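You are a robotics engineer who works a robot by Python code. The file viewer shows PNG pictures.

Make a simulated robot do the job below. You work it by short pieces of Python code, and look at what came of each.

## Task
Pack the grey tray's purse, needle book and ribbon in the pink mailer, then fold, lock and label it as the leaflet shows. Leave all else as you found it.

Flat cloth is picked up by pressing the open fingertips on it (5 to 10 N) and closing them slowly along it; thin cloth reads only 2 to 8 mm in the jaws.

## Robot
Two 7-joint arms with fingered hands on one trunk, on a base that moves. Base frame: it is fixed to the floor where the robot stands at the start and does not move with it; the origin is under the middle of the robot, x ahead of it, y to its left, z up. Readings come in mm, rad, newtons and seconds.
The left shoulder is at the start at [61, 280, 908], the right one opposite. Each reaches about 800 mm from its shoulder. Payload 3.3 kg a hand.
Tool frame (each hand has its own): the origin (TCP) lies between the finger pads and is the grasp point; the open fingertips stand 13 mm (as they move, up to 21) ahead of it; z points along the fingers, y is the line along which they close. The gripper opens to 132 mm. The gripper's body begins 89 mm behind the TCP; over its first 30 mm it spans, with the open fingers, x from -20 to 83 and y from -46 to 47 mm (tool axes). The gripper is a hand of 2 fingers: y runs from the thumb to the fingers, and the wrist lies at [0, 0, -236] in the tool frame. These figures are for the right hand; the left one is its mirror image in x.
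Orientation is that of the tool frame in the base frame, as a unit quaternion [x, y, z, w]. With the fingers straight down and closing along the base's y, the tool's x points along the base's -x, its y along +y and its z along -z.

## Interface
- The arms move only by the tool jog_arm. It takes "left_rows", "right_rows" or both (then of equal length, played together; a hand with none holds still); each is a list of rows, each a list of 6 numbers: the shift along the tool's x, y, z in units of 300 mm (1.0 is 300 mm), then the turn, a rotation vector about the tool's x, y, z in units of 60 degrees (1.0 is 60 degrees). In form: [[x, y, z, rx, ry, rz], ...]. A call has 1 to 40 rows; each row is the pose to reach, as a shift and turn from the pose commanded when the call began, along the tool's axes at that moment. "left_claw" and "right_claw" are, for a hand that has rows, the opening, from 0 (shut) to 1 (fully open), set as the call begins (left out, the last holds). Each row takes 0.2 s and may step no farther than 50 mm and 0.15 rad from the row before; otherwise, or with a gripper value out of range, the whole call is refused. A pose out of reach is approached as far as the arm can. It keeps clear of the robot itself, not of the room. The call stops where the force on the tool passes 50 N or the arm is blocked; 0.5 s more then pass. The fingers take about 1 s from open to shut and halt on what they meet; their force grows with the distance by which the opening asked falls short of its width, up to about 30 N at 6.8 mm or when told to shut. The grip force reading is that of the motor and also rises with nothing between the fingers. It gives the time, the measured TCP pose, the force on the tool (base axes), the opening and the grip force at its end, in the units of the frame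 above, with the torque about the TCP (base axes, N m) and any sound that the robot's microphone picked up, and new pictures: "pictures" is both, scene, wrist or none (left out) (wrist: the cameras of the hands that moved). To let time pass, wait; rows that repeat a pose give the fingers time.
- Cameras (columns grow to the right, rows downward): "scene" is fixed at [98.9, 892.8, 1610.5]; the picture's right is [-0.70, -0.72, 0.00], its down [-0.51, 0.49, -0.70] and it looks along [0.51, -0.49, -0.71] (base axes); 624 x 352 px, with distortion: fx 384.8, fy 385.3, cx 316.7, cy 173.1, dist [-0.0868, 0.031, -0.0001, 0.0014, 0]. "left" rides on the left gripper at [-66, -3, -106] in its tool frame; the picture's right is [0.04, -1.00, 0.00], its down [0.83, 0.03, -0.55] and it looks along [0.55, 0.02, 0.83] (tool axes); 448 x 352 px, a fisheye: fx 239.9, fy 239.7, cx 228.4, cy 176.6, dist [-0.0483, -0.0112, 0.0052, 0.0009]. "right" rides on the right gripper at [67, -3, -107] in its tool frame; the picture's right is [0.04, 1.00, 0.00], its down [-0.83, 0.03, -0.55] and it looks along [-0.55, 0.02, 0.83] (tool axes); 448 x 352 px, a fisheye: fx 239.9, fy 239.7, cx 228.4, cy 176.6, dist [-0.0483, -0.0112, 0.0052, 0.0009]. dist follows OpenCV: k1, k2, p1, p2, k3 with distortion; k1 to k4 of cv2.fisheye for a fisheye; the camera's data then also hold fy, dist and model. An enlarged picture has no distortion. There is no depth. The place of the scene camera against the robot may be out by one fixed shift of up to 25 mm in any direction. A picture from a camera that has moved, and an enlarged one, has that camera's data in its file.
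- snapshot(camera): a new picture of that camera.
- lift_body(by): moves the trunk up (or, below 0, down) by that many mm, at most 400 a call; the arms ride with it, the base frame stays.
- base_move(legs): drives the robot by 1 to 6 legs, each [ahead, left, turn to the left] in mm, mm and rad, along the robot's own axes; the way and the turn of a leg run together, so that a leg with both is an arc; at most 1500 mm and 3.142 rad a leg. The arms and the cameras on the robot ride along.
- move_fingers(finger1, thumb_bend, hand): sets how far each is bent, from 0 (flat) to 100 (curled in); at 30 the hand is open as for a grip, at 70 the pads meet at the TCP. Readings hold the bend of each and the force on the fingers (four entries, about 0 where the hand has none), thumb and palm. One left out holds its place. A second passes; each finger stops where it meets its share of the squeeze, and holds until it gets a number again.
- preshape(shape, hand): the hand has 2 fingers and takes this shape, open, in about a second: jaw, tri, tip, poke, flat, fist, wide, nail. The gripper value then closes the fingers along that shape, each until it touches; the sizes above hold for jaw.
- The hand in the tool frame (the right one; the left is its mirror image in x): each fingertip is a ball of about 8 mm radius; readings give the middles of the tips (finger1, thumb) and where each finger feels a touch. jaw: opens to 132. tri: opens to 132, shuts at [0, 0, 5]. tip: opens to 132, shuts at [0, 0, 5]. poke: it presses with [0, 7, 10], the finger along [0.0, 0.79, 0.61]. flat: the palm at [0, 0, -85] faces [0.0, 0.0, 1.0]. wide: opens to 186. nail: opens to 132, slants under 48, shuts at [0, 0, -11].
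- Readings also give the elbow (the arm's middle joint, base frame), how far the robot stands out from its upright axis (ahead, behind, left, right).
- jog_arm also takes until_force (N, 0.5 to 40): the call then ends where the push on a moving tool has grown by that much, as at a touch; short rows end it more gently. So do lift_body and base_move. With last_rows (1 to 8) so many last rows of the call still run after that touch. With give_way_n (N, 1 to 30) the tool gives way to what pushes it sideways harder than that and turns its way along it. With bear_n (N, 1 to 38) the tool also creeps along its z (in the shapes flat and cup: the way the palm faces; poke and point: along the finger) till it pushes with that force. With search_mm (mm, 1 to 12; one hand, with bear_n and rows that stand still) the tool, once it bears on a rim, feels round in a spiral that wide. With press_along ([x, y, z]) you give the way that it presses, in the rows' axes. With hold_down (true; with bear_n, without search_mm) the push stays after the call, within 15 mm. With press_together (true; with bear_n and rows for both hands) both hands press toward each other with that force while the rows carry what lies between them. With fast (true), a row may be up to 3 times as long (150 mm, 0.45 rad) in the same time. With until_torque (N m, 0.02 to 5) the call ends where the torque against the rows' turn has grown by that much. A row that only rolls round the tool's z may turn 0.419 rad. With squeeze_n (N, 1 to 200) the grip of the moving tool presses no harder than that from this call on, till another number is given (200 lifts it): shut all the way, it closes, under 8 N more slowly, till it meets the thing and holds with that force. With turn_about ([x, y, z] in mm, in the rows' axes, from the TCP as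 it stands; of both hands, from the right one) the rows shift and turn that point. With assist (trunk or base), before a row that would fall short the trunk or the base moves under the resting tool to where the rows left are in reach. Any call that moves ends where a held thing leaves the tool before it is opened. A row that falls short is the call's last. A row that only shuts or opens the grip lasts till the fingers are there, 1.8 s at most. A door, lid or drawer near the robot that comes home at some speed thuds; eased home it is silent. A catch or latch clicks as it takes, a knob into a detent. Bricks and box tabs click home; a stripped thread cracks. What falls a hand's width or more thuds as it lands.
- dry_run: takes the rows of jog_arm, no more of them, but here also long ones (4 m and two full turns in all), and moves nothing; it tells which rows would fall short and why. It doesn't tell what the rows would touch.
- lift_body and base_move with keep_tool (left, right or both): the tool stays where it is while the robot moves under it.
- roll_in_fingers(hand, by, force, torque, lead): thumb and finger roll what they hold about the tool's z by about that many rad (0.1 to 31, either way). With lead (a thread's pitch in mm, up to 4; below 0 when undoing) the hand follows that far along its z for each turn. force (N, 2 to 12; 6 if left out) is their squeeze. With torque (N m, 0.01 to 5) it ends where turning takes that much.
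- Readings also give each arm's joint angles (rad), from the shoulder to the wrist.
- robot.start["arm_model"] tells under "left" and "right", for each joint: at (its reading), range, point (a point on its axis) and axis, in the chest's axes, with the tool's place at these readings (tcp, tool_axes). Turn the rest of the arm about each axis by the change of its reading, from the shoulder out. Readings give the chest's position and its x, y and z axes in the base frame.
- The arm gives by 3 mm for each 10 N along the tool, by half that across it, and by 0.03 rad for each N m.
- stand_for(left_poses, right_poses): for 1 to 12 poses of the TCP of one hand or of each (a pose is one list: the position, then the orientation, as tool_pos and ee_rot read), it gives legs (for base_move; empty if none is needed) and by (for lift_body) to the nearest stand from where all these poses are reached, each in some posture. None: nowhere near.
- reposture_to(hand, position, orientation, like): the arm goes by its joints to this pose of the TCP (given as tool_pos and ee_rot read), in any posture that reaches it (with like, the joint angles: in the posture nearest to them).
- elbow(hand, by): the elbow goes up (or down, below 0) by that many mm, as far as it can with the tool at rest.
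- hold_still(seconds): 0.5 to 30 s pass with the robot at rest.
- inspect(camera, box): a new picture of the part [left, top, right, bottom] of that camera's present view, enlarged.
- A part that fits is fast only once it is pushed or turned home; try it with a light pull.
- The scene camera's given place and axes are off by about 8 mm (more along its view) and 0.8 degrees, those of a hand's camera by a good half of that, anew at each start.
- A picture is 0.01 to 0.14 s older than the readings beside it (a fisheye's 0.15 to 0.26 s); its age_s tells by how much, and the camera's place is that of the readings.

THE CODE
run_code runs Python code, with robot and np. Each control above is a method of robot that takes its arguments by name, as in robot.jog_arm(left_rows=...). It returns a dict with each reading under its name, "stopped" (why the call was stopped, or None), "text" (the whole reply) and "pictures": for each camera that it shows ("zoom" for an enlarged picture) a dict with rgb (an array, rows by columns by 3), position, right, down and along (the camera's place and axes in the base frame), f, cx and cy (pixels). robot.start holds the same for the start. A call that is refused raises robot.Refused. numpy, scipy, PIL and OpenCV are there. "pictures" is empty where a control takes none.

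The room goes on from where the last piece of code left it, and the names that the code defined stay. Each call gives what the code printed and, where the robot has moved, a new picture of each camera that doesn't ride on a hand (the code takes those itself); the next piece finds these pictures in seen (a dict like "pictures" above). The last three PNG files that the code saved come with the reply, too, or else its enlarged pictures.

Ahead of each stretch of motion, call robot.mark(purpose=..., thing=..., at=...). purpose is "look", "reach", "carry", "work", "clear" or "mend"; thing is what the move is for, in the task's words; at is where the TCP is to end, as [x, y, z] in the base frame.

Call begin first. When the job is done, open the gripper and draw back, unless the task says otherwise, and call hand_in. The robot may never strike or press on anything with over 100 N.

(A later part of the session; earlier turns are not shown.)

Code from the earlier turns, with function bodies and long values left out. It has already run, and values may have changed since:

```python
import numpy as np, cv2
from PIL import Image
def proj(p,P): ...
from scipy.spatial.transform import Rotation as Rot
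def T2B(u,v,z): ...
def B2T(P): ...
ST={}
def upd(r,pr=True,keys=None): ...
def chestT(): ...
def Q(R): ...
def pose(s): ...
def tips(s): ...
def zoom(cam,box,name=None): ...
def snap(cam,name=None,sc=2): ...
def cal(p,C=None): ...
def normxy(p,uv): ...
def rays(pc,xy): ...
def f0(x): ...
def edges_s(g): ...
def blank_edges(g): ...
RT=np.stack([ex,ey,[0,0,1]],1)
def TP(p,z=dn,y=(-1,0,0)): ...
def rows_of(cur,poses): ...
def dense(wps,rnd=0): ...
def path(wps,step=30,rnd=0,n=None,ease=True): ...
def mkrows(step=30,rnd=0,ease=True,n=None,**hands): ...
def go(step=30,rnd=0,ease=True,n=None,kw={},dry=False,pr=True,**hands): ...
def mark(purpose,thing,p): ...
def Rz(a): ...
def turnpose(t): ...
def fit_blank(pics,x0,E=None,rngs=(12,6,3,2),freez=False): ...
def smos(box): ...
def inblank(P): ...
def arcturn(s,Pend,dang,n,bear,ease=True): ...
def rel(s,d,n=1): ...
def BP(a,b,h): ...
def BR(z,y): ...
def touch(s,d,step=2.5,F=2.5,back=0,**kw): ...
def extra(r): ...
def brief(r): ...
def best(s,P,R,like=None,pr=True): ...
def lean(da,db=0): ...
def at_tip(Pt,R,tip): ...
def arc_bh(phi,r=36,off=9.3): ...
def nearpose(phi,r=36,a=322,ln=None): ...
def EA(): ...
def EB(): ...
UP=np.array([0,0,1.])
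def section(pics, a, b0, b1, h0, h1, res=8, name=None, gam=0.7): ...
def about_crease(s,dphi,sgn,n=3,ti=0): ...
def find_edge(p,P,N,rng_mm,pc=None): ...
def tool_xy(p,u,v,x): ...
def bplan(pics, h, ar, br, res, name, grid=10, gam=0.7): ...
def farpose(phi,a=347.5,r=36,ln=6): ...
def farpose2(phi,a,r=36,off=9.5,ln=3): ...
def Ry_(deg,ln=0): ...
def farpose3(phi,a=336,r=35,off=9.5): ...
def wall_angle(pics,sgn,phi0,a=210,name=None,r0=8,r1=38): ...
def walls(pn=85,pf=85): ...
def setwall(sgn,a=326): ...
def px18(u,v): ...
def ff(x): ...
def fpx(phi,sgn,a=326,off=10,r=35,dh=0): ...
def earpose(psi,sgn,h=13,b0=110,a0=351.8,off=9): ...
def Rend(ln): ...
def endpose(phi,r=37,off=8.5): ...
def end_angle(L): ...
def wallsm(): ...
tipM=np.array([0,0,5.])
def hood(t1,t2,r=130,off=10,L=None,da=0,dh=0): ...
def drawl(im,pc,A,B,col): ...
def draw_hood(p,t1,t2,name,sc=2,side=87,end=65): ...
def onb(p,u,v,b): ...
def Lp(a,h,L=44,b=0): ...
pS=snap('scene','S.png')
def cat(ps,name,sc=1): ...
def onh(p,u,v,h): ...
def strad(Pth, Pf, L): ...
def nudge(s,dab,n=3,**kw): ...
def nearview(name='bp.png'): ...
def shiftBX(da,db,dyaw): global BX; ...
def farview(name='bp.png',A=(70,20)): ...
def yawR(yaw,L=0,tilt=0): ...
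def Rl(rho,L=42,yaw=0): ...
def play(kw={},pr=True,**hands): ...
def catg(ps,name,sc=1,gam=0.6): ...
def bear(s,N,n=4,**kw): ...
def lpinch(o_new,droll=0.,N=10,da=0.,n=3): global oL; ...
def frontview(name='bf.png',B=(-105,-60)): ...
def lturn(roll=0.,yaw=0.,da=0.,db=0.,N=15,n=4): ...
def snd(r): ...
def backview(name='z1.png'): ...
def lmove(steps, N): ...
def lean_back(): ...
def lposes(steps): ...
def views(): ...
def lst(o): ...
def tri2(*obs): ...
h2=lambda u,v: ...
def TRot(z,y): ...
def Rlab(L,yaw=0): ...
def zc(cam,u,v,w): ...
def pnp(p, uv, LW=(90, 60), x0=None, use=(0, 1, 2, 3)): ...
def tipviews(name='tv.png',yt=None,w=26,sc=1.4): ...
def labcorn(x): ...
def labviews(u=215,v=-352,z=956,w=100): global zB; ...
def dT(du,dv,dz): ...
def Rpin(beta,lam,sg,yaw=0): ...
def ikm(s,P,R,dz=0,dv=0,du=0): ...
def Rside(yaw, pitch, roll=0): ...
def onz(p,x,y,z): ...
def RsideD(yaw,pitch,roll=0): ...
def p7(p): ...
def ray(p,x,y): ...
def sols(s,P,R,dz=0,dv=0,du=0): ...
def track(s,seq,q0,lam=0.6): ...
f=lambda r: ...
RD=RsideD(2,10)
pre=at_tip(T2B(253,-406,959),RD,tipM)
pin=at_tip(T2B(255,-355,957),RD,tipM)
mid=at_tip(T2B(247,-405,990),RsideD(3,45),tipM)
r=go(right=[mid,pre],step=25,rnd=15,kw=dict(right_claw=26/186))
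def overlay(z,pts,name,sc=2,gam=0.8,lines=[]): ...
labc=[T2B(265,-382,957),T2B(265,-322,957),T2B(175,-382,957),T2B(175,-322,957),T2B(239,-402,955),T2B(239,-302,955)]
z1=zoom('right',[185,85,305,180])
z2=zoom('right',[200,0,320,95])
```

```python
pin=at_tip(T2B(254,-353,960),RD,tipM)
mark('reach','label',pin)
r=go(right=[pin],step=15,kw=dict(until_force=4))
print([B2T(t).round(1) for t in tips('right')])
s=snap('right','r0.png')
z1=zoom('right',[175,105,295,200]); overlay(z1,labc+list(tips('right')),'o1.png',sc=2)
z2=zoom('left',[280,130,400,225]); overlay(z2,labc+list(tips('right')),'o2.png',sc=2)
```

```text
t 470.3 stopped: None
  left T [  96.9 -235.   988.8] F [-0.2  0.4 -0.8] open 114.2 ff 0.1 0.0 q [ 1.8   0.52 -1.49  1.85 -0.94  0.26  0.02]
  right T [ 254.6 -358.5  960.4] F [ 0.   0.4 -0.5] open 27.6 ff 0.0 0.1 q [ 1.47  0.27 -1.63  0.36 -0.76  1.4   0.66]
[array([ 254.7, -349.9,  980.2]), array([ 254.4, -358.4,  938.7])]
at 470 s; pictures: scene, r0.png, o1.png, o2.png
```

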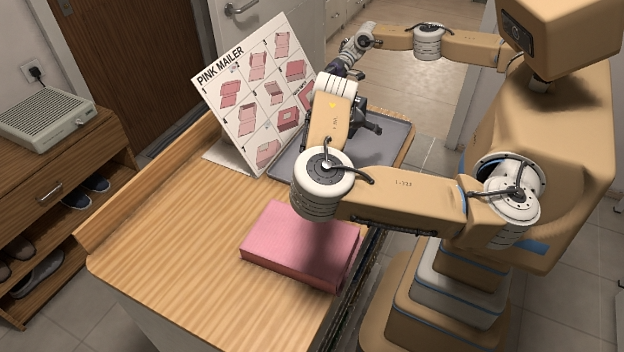

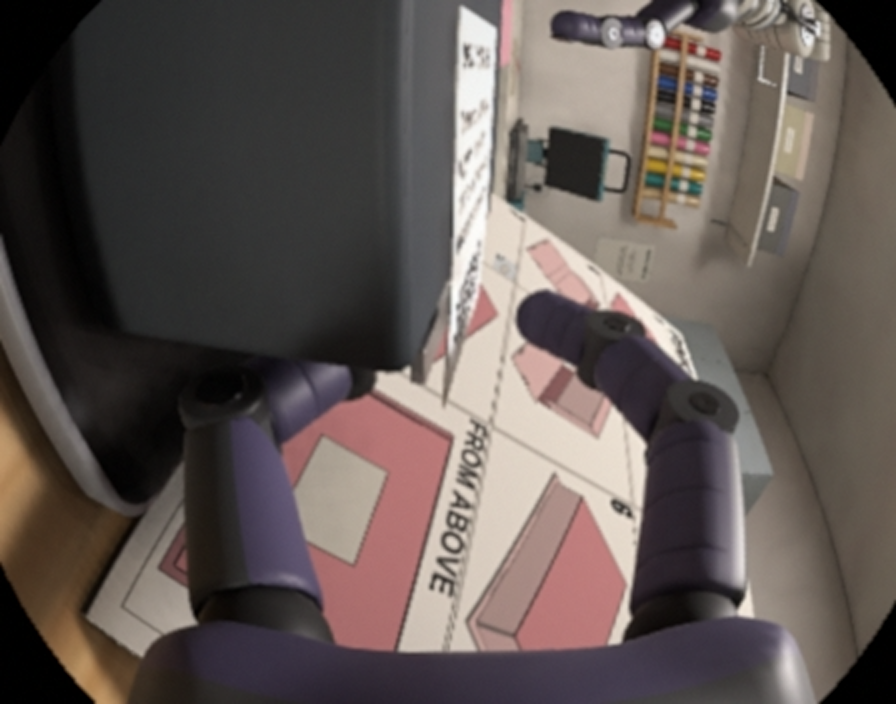

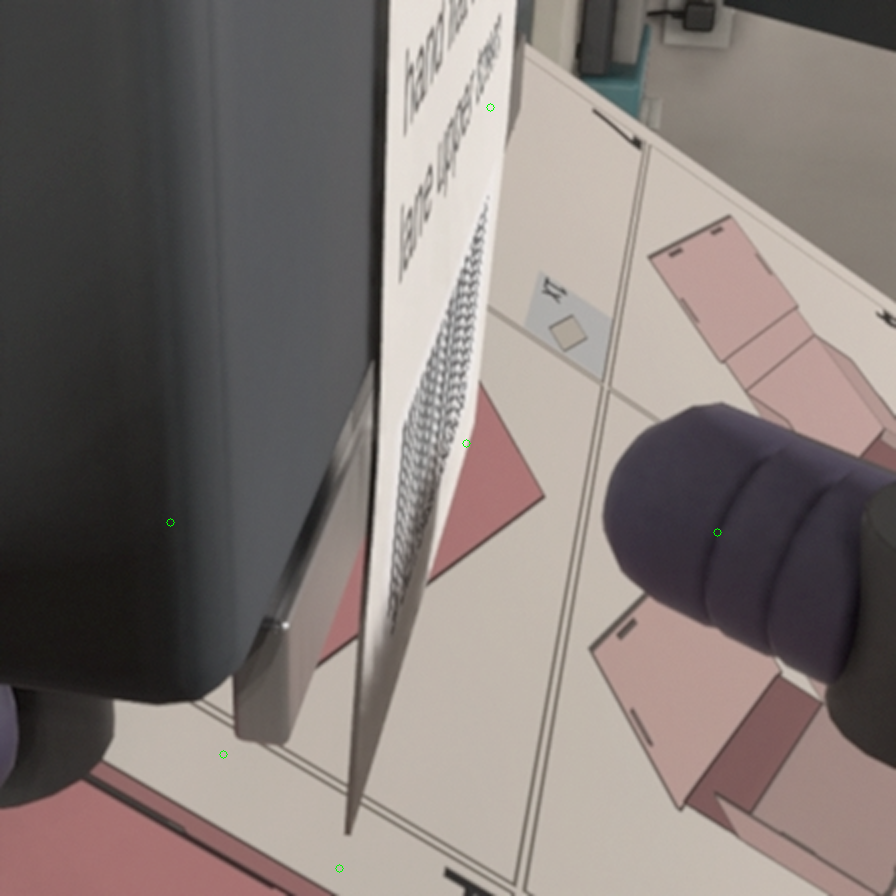

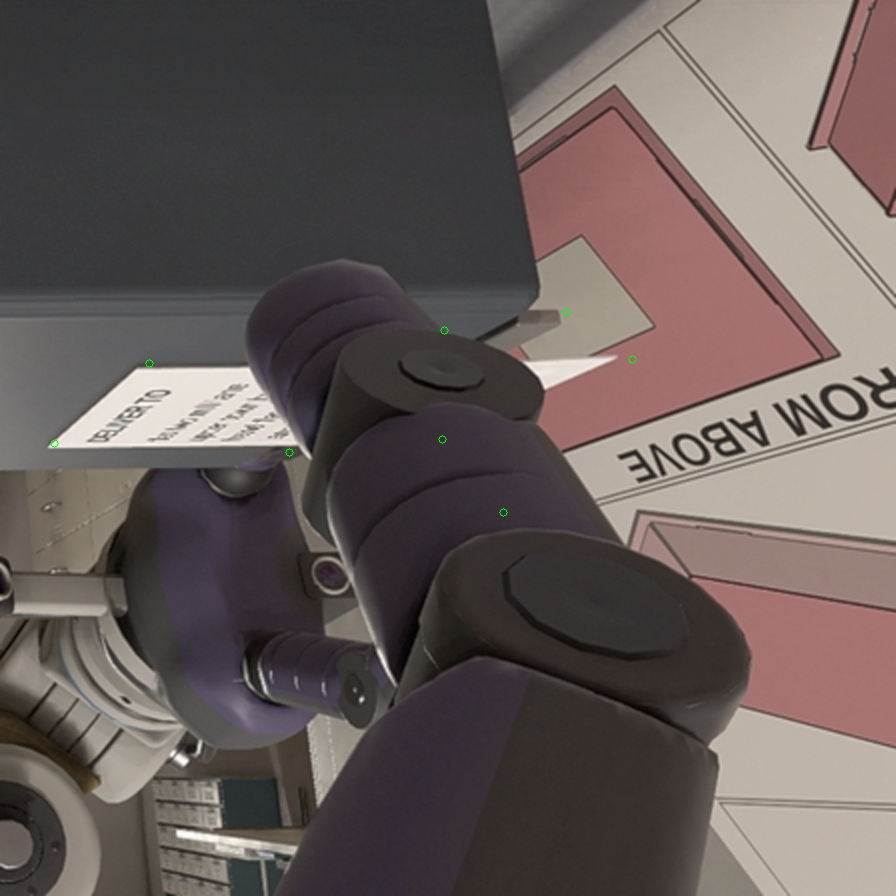

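```python
mark('work','label',pose('right')[0])
r=upd(robot.jog_arm(right_rows=[[0.]*6],right_claw=0.0,squeeze_n=20)); extra(r)
print([B2T(t).round(1) for t in tips('right')],ST['right_gripper_force'],ST['right_finger forces'],ST.get('right_touch'))
s=snap('right','r0.png')
z1=zoom('right',[175,105,295,200]); overlay(z1,list(tips('right')),'o1.png',sc=2)
```

```text
t 472.6 stopped: None
  left T [  96.  -233.7  988. ] F [-0.1  0.4  0.3] open 114.2 ff 0.0 0.0 q [ 1.8   0.52 -1.49  1.85 -0.94  0.26  0.02]
  right T [ 254.6 -358.2  960.5] F [-1.2  0.1  2.4] open 0.0 ff 19.4 16.6 q [ 1.47  0.27 -1.63  0.36 -0.75  1.4   0.66]
  >> left_mean force: [-0.04, -0.08, -0.04]
  >> right_mean force: [-0.13, 0.29, 0.43]
  >> right_touch: [[0.0, -0.8, 5.5], [-0.2, -1.9, 2.6]]
[array([ 254.8, -352.8,  963.6]), array([ 255.3, -356. ,  952.8])] 20.3 [19.4, 0.0, 0.0, 0.0, 16.6, 0.0] [[0.0, -0.8, 5.5], [-0.2, -1.9, 2.6]]
at 473 s; pictures: scene, r0.png, o1.png
```

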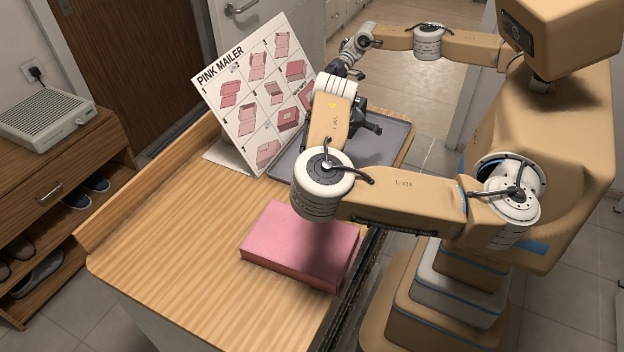

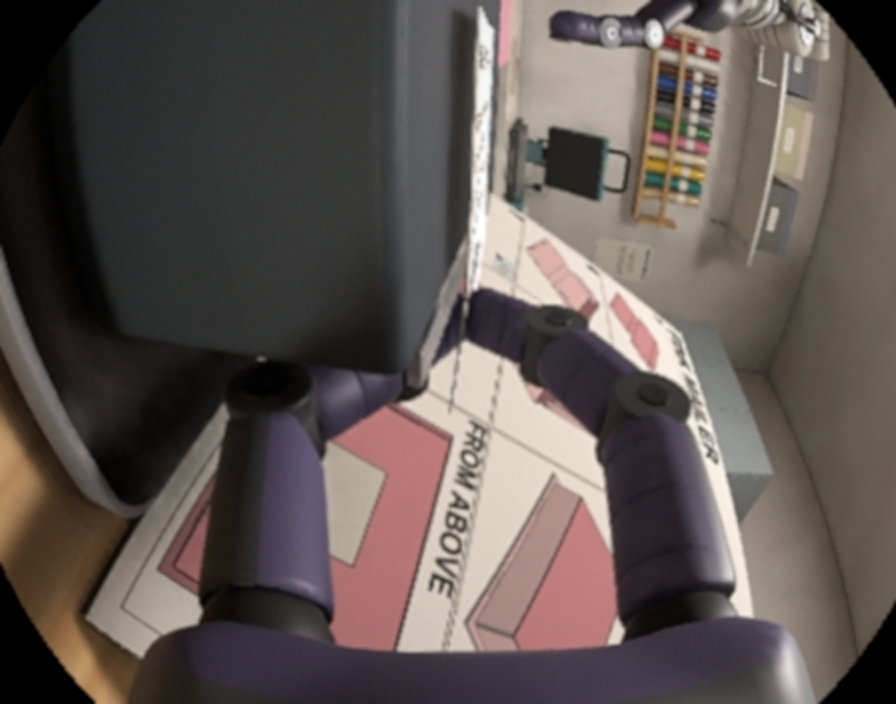

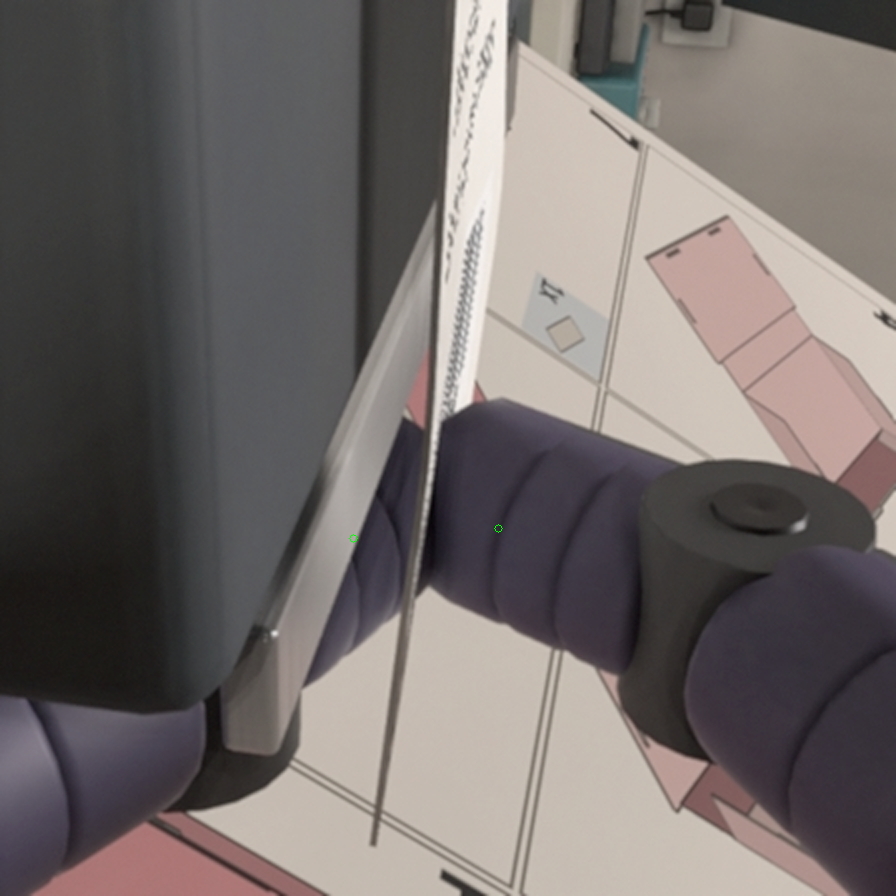

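```python
P0,R0=pose('right')
up1=(P0+dT(-8,0,45),R0)
mark('carry','label',up1)
r=go(right=[up1],step=10,kw=dict(until_force=5))
print([B2T(t).round(1) for t in tips('right')],ST['right_gripper_force'],ST['right_finger forces'],ST.get('right_touch'))
s=snap('right','r0.png'); s=snap('left','l0.png')
```

```text
t 474.9 stopped: None
  left T [  96.1 -234.   988. ] F [-0.5  0.1  0.1] open 114.2 ff 0.0 0.1 q [ 1.8   0.52 -1.49  1.85 -0.94  0.26  0.02]
  right T [ 244.6 -357.8 1005.5] F [0.5 0.3 0. ] open 0.0 ff 17.6 17.9 q [ 1.55  0.34 -1.48  0.48 -1.04  1.27  0.5 ]
  >> right_touch: [[0.9, -0.9, 4.0], [0.2, -0.8, 3.6]]
[array([ 244.8, -352.4, 1008.6]), array([ 244.8, -355.9,  997.9])] 19.9 [17.6, 0.0, 0.0, 0.0, 17.9, 0.0] [[0.9, -0.9, 4.0], [0.2, -0.8, 3.6]]
at 475 s; pictures: scene, r0.png, l0.png
```

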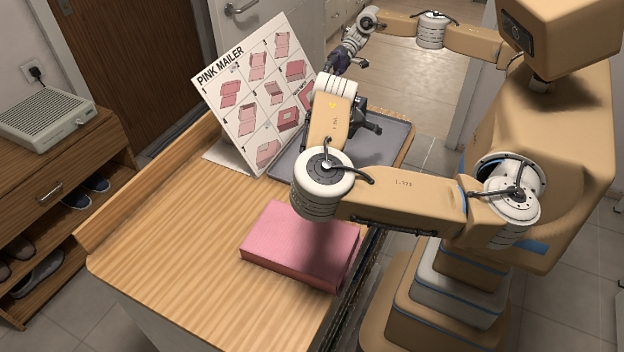

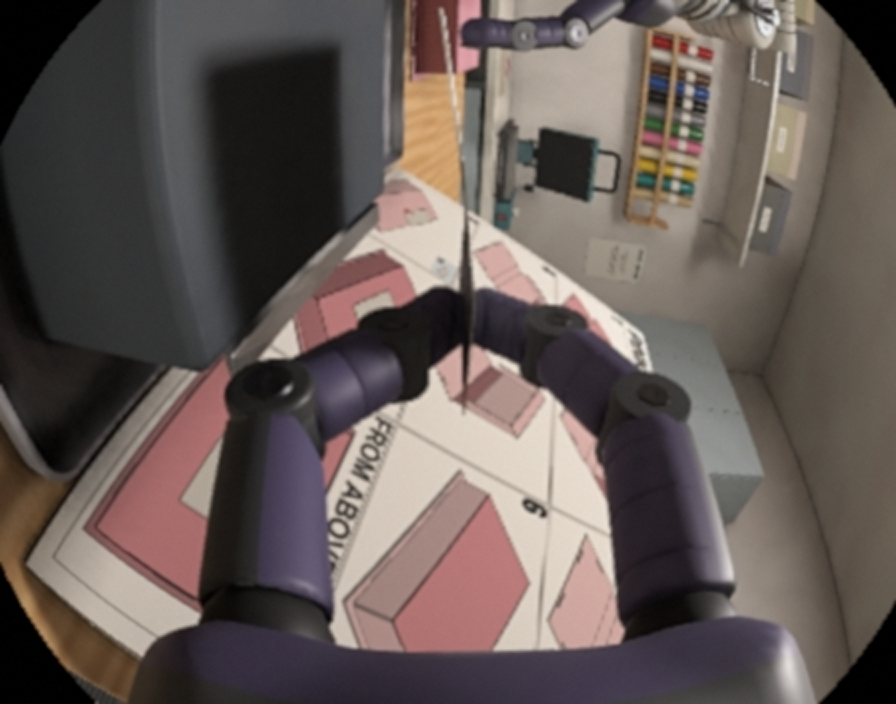

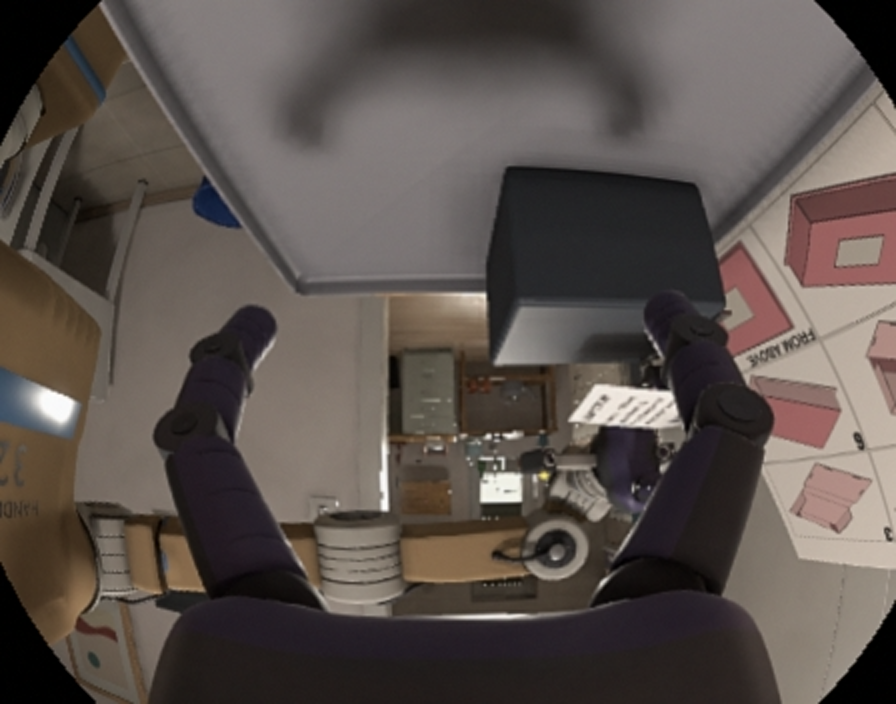

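```python
mark('carry','label',pose('right')[0]+dT(4,300,0))
r=upd(robot.base_move(legs=[[-5,300,0]])); extra(r)
print(B2T(pose('right')[0]),B2T(pose('left')[0]),B2T(np.r_[ST['robot x, y, heading'][:2],0]),ST['robot x, y, heading'])
s=snap('right','r0.png'); s=snap('left','l0.png')
```

```text
t 477.3 stopped: None
  left T [ 99.5  65.9 987.7] F [0.  0.3 0. ] open 114.2 ff 0.0 0.1 q [ 1.8   0.52 -1.49  1.85 -0.94  0.26  0.02]
  right T [ 248.8  -56.7 1004.2] F [ 0.1 -0.4  0. ] open 0.0 ff 17.5 17.9 q [ 1.55  0.34 -1.48  0.48 -1.04  1.27  0.5 ]
  >> right_touch: [[0.8, -1.3, 3.7], [0.0, -0.8, 4.2]]
[ 248.76  -56.67 1004.2 ] [ 99.45  65.91 987.7 ] [-303.31   62.39    0.  ] [137.4, 404.2, 0.32]
at 477 s; pictures: scene, r0.png, l0.png
```

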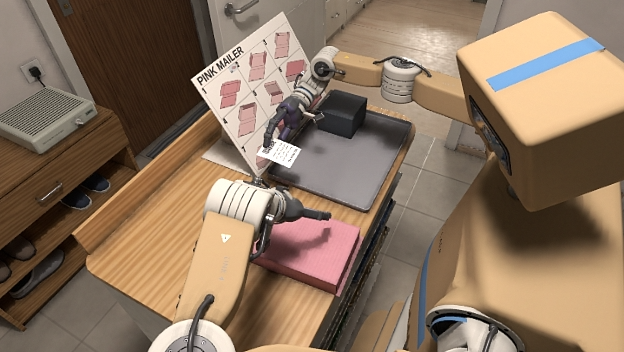

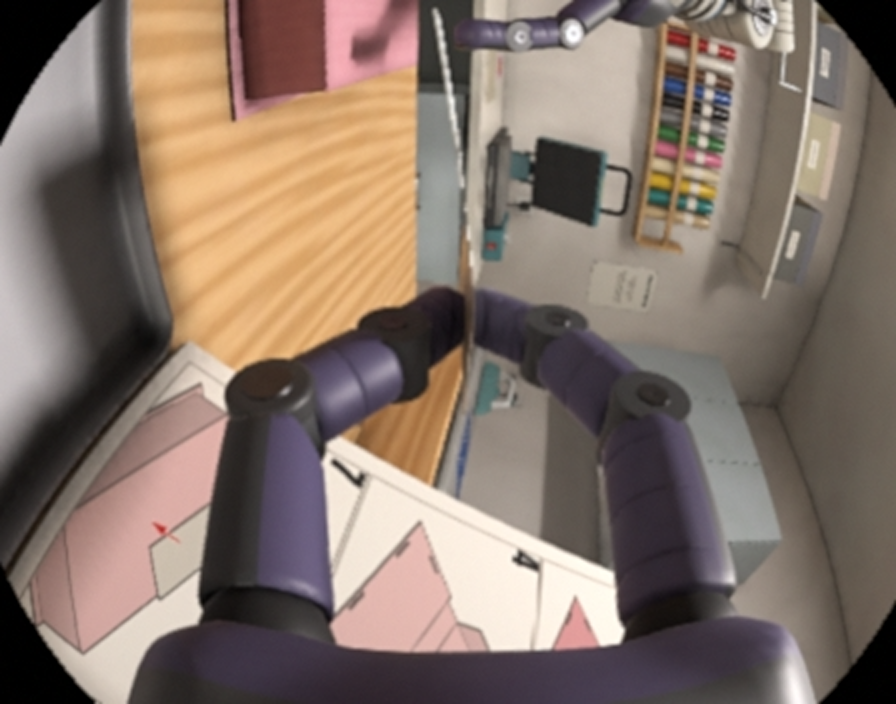

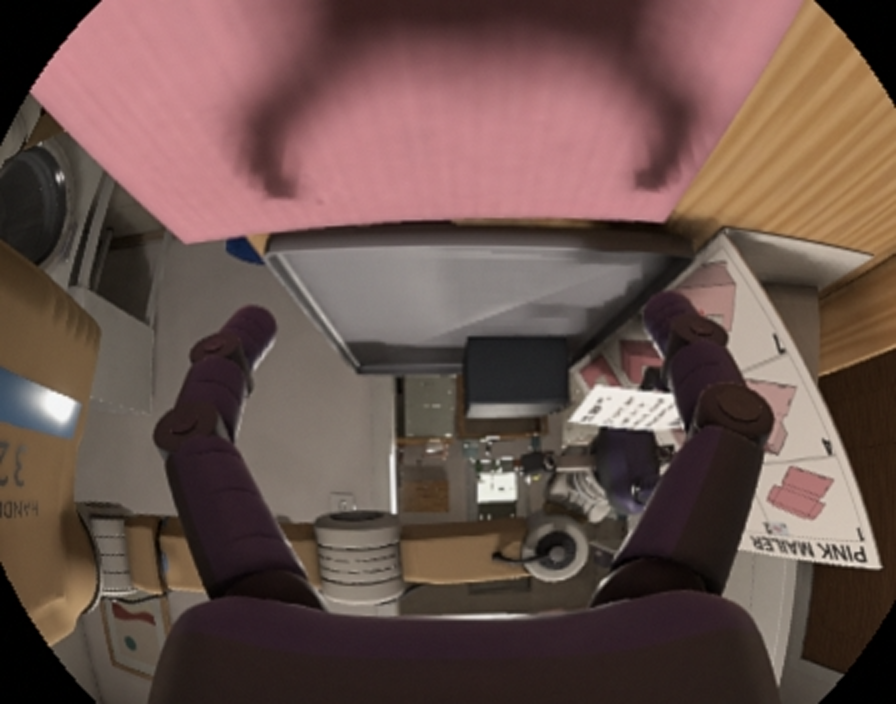

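```python
zS=zoom('scene',[250,133,310,173]); Image.fromarray(cv2.resize(zS['rgb'],None,fx=2,fy=2,interpolation=cv2.INTER_CUBIC)).save('a.png')
zLf=zoom('left',[275,175,355,238]); Image.fromarray(cv2.resize(zLf['rgb'],None,fx=2,fy=2,interpolation=cv2.INTER_CUBIC)).save('b.png')
zR=zoom('right',[130,0,330,215]); Image.fromarray(cv2.resize(zR['rgb'],None,fx=2,fy=2,interpolation=cv2.INTER_CUBIC)).save('c.png')
print(zS['rgb'].shape,zLf['rgb'].shape,zR['rgb'].shape)
```

```text
(350, 624, 3) (448, 448, 3) (448, 448, 3)
at 477 s; pictures: a.png, b.png, c.png
```

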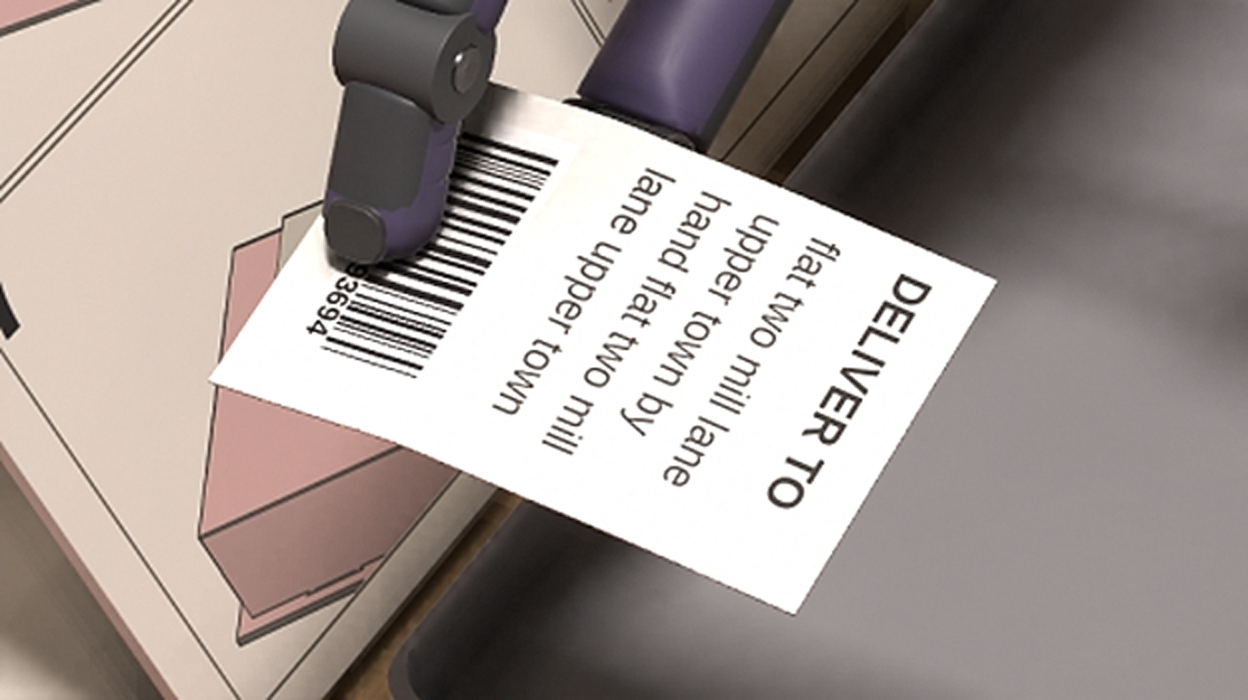

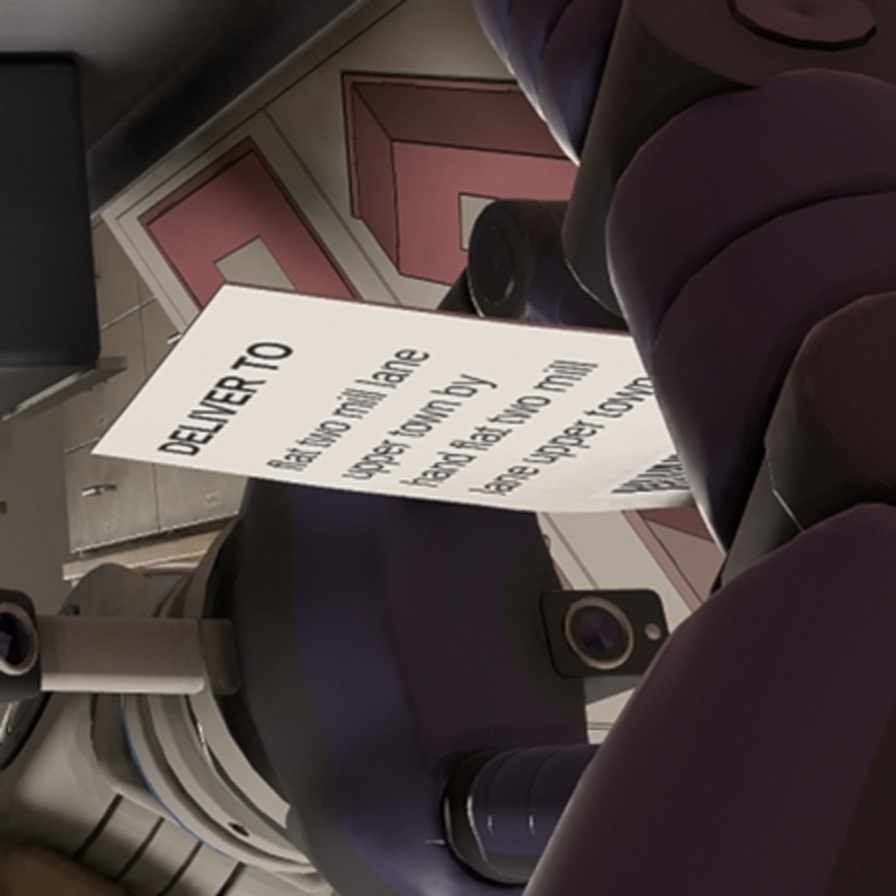

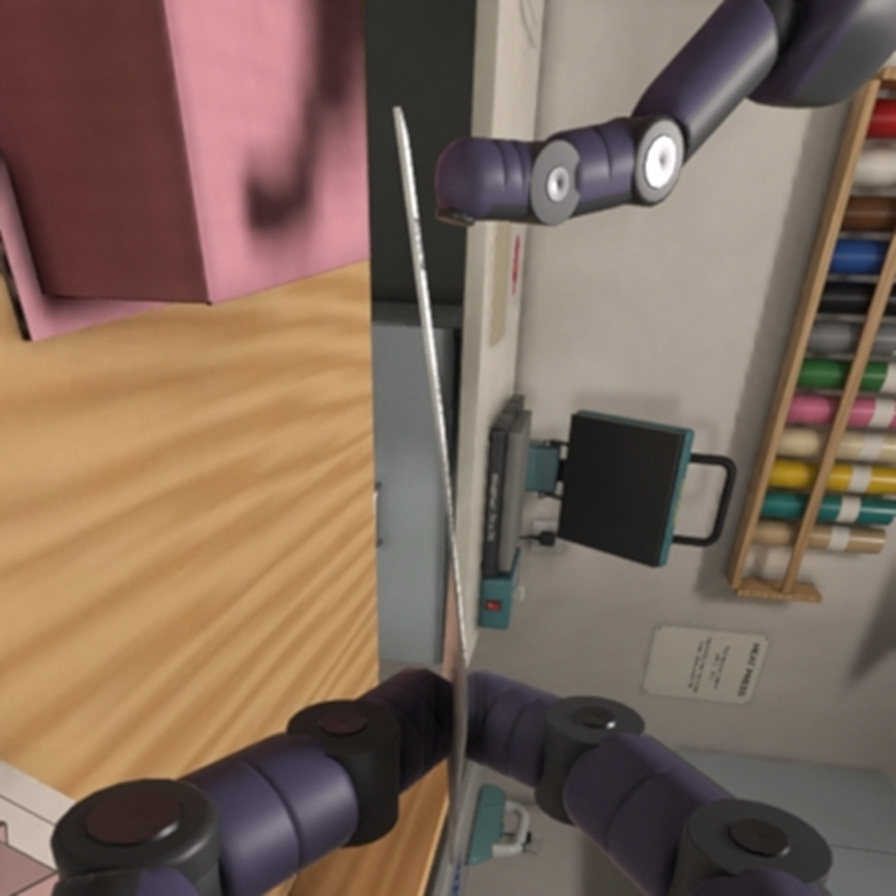

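```python
h=lambda x,y:(x/2-.25,y/2-.25)
TLx=tri2((zS,*h(998,281)),(zLf,*h(92,453))); TRx=tri2((zS,*h(795,614)),(zLf,*h(224,285)))
print(TLx,TRx,np.linalg.norm(TLx[0]-TRx[0]))
P,R=pose('right')
tl=R.T@(T2B(*TLx[0])-P); tr=R.T@(T2B(*TRx[0])-P); print('tool',tl.round(1),tr.round(1))
# BR on the pinch plane y=-1
pc=cal(zS); 
for nm,uv,yy in (('BR',h(209,381),-1.5),('TL',h(998,281),tl[1]),('TR',h(795,614),tr[1])):
    d=rays(pc,normxy(zS,uv))[0]; o=R.T@(pc['position']-P); dd=R.T@d; print(nm,(o+dd*(yy-o[1])/dd[1]).round(1))
# finger tip check in the scene picture
print('tip px',(proj(pc,tips('right'))+.25)*2)
# right camera rays of free corners
pcr=cal(zR)
print('pred in right cam',(proj(pcr,np.array([T2B(*TLx[0]),T2B(*TRx[0])]))+.25)*2)
```

```text
(array([169.8, -84.3, 997.7]), [1.1, 1.1]) (array([169.2, -25.5, 985.9]), [1.3, 1.3]) 59.97532826087742
tool [ 78.  -11.8 -28.7] [ 80.6 -13.   31.2]
BR [-8.5 -1.5 37.1]
TL [ 76.8 -11.8 -28.7]
TR [ 79.2 -13.   31.3]
tip px [[379.43 206.4 ]
 [401.06 249.51]]
pred in right cam [[369.92  97.47]
 [392.65 160.64]]
at 477 s; pictures: none, as the robot has not moved
```

```python
zS2=zoom('scene',[255,85,345,150]); zL2=zoom('left',[245,190,345,268])
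P,R=pose('right'); TP=lambda *a:P+R@np.array(a,float)
box=[(TP(x,y,z0),TP(x,y,z1)) for x in (50,83) for y in (-20,20) for z0,z1 in [(-89,-125)]]+[(TP(50,y,z),TP(83,y,z)) for y in (-20,20) for z in (-89,-125)]+[(TP(x,-20,z),TP(x,20,z)) for x in (50,83) for z in (-89,-125)]
overlay(zS2,[TP(67,-3,-107),TP(0,-37,-40),TP(0,37,-40)],'a.png',lines=box)
overlay(zL2,[TP(67,-3,-107),TP(0,-37,-40),TP(0,37,-40)],'b.png',lines=box)
pR=snap('right'); pc=cal(pR)
for nm,uv in (('thumb cap',(270,380)),('f cap',(655,396)),('thumb out',(227,390)),('f out',(692,400)),('prox out',(203,590)),('dist cap',(392,322))):
    d=rays(pc,normxy(pR,h(*uv)))[0]; o=R.T@(pc['position']-P); dd=R.T@d; print(nm,[(o+dd*(xx-o[0])/dd[0]).round(1) for xx in (10,0)])
for uv in ((368,209),(267,172),(375,203)): print(onz(pS,*uv,899))
```

```text
thumb cap [array([ 10. , -40.6, -37.6]), array([  0. , -46.9, -24.7])]
f cap [array([ 10. ,  36.2, -39.4]), array([  0. ,  43.8, -26.8])]
thumb out [array([ 10. , -48.9, -41.6]), array([  0. , -56.7, -29.4])]
f out [array([ 10. ,  44.6, -40.7]), array([  0. ,  53.7, -28.3])]
prox out [array([ 10. , -37.5, -84.8]), array([  0. , -43.2, -80.4])]
dist cap [array([ 10. , -18.5, -13.9]), array([  0. , -20.8,   3.3])]
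[-19. -61. 899.]
[264. -60. 899.]
[-27. -86. 899.]
at 477 s; pictures: a.png, b.png
```

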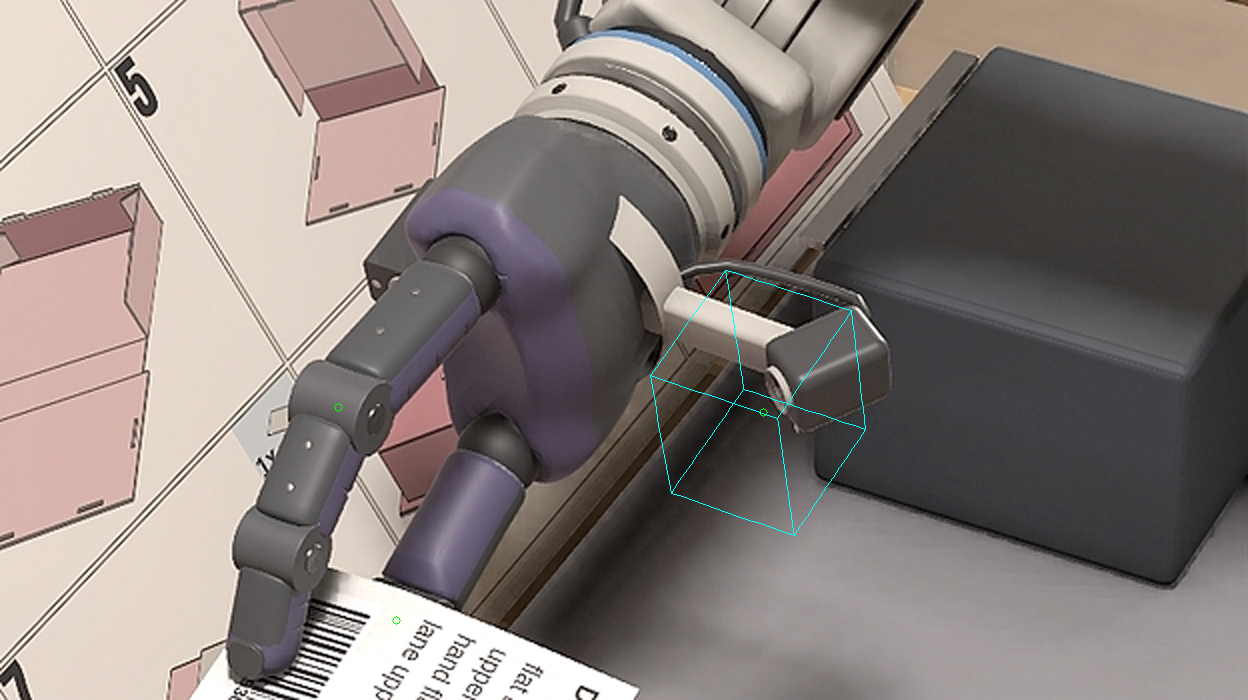

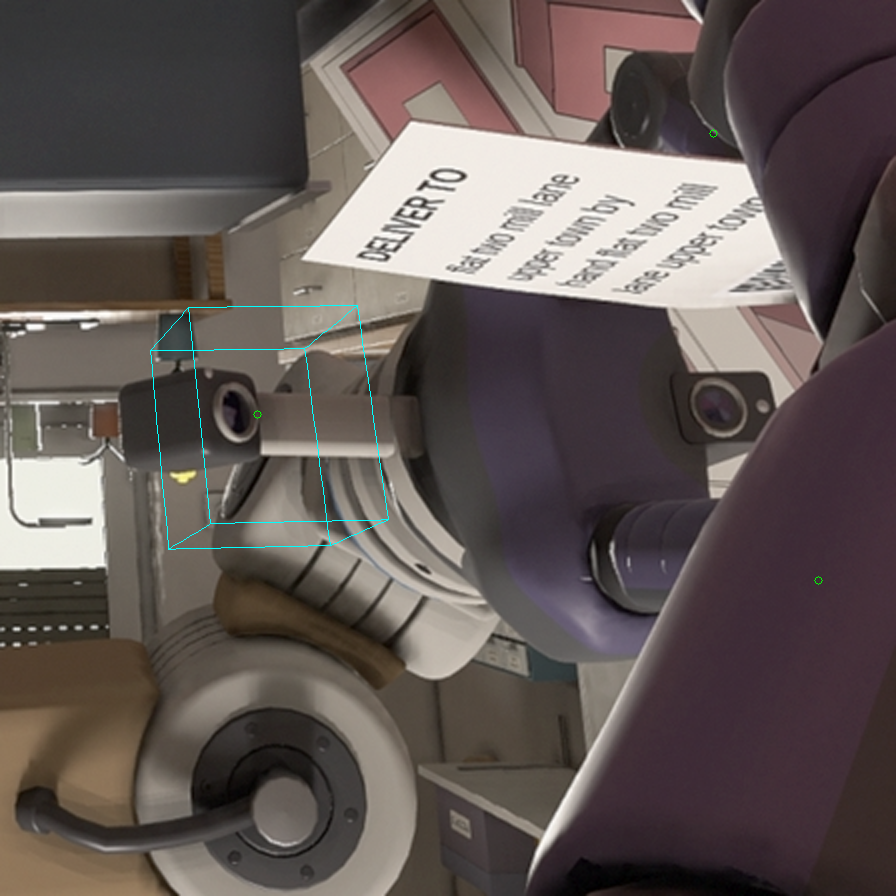

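```python
wT=np.array([2.5,0,60.]); wT/=np.linalg.norm(wT); yT=np.array([0,1.,0]); tT=np.cross(yT,wT)
pinT=np.array([0,-1,3.5])
def Rpl(rho,tilt=0.5,yaw=0):
    r_=np.radians(rho); Y=Rot.from_euler('z',yaw,degrees=True).as_matrix()
    w=Y@EA(); eb=Y@EB(); t=eb*np.cos(r_)-UP*np.sin(r_); y=np.cross(w,t)
    M=np.stack([t,y,w],1)@np.stack([tT,yT,wT],1).T
    return Rot.from_rotvec(-eb*np.radians(tilt)*np.sign(np.cross(eb,w)@UP)).as_matrix()@M
def Ppl(b,hh,rho=46,a=87,**k): return at_tip(BP(a,b,45.5+hh),Rpl(rho,**k),pinT)
hov=Ppl(45-50,82)
print(RT.T@hov[1]); print(B2T(hov[0]))
Lready=at_tip(BP(165,-30,96),Rl(0,42),tipM)
for k in (hov,Ppl(45-63,47)): best('right',*k,like=np.array([1.2,0.7,-1.2,1.5,-0.6,0.9,1.8]))
mark('carry','label',hov)
r=go(left=[Lready],right=[hov],step=25)
print([inblank(t) for t in tips('right')],[inblank(t) for t in tips('left')])
s=snap('right','r0.png'); s=snap('left','l0.png')
```

```text
[[-0.69 -0.72 -0.03]
 [-0.01 -0.04  1.  ]
 [-0.72  0.69  0.02]]
[  80.85   96.32 1009.73]
right [  81.   96. 1010.] [ 0.85  0.48 -0.83  1.74 -0.71  0.41  0.12] 0.76 elbow [ -73. -336.  965.]
right [ 94.  97. 975.] [ 0.95  0.53 -1.1   1.63 -0.47  0.53  0.12] 0.88 elbow [ -65. -344.  983.]
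t 480.7 stopped: None
  left T [100.5 182.2 981.4] F [0.1 0.3 0.1] open 114.2 ff 0.0 0.0 q [ 1.79  0.86 -1.49  1.94 -1.    0.41 -0.2 ]
  right T [  81.9   96.  1009.2] F [ 0.3 -0.2  0.9] open 0.0 ff 17.1 16.5 q [ 0.78  0.39 -0.65  1.73 -0.9   0.35  0.05]
  >> right_touch: [[0.2, -1.6, 4.6], [0.0, -0.8, 4.3]]
[array([ 87.95,  -2.46, 130.46]), array([ 86.3 , -10.57, 122.74])] [array([165.02,  37.19,  95.79]), array([165.08, -94.91,  96.22])]
at 481 s; pictures: scene, r0.png, l0.png
```

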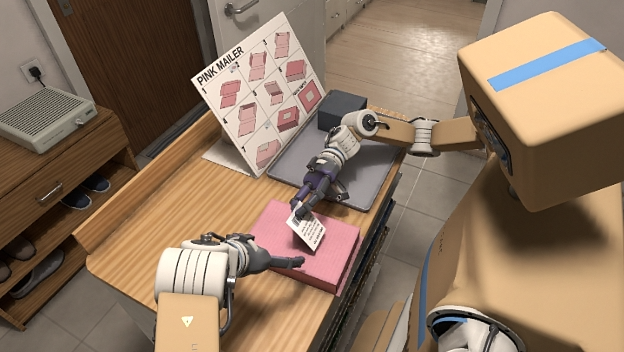

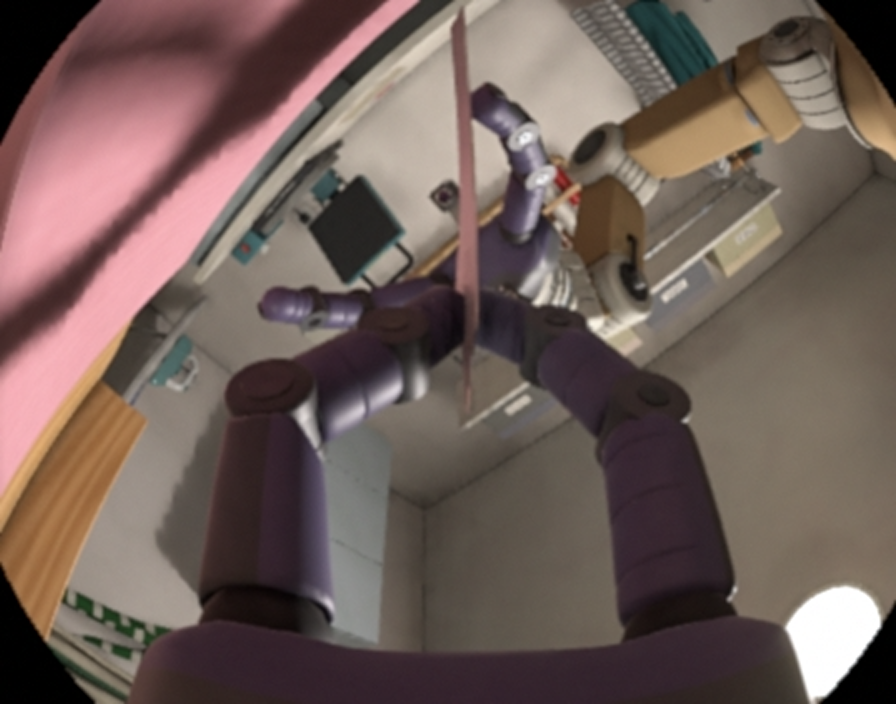

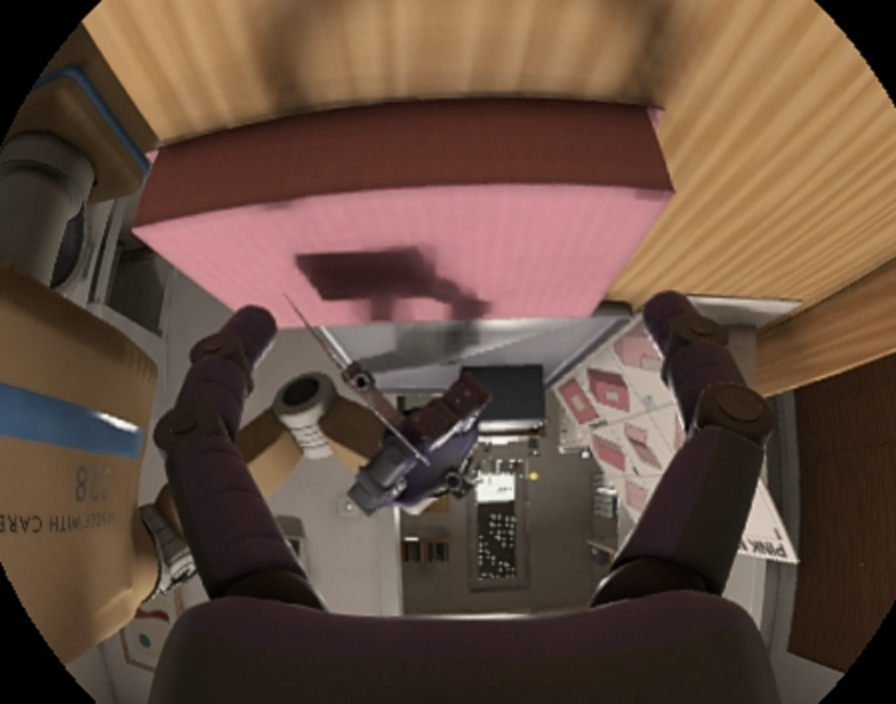

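```python
print('elbow',B2T(np.array(ST['right_elbow'],float)).round(0))
zS=zoom('scene',[235,190,375,300]); 
lid=[BP(12.5,-110,45.5),BP(12.5,110,45.5),BP(162.5,110,45.5),BP(162.5,-110,45.5)]
tgt=[BP(57.5,45,45.5),BP(117.5,45,45.5),BP(117.5,-45,45.5),BP(57.5,-45,45.5)]
P,R=pose('right'); TP=lambda *a:P+R@np.array(a,float)
labT=[TP(77.5,-6,-28.7),TP(80,-6,31.2),TP(-8.5,-1,35)]
overlay(zS,lid+labT,'a.png',lines=[(tgt[i],tgt[(i+1)%4]) for i in range(4)])
zL=zoom('left',[60,70,345,260]); overlay(zL,lid+labT,'b.png',lines=[(tgt[i],tgt[(i+1)%4]) for i in range(4)])
zL3=zoom('left',[120,120,250,250]); overlay(zL3,lid+labT,'c.png',lines=[(tgt[i],tgt[(i+1)%4]) for i in range(4)])
```

```text
elbow [ -81. -318.  944.]
at 481 s; pictures: a.png, b.png, c.png
```

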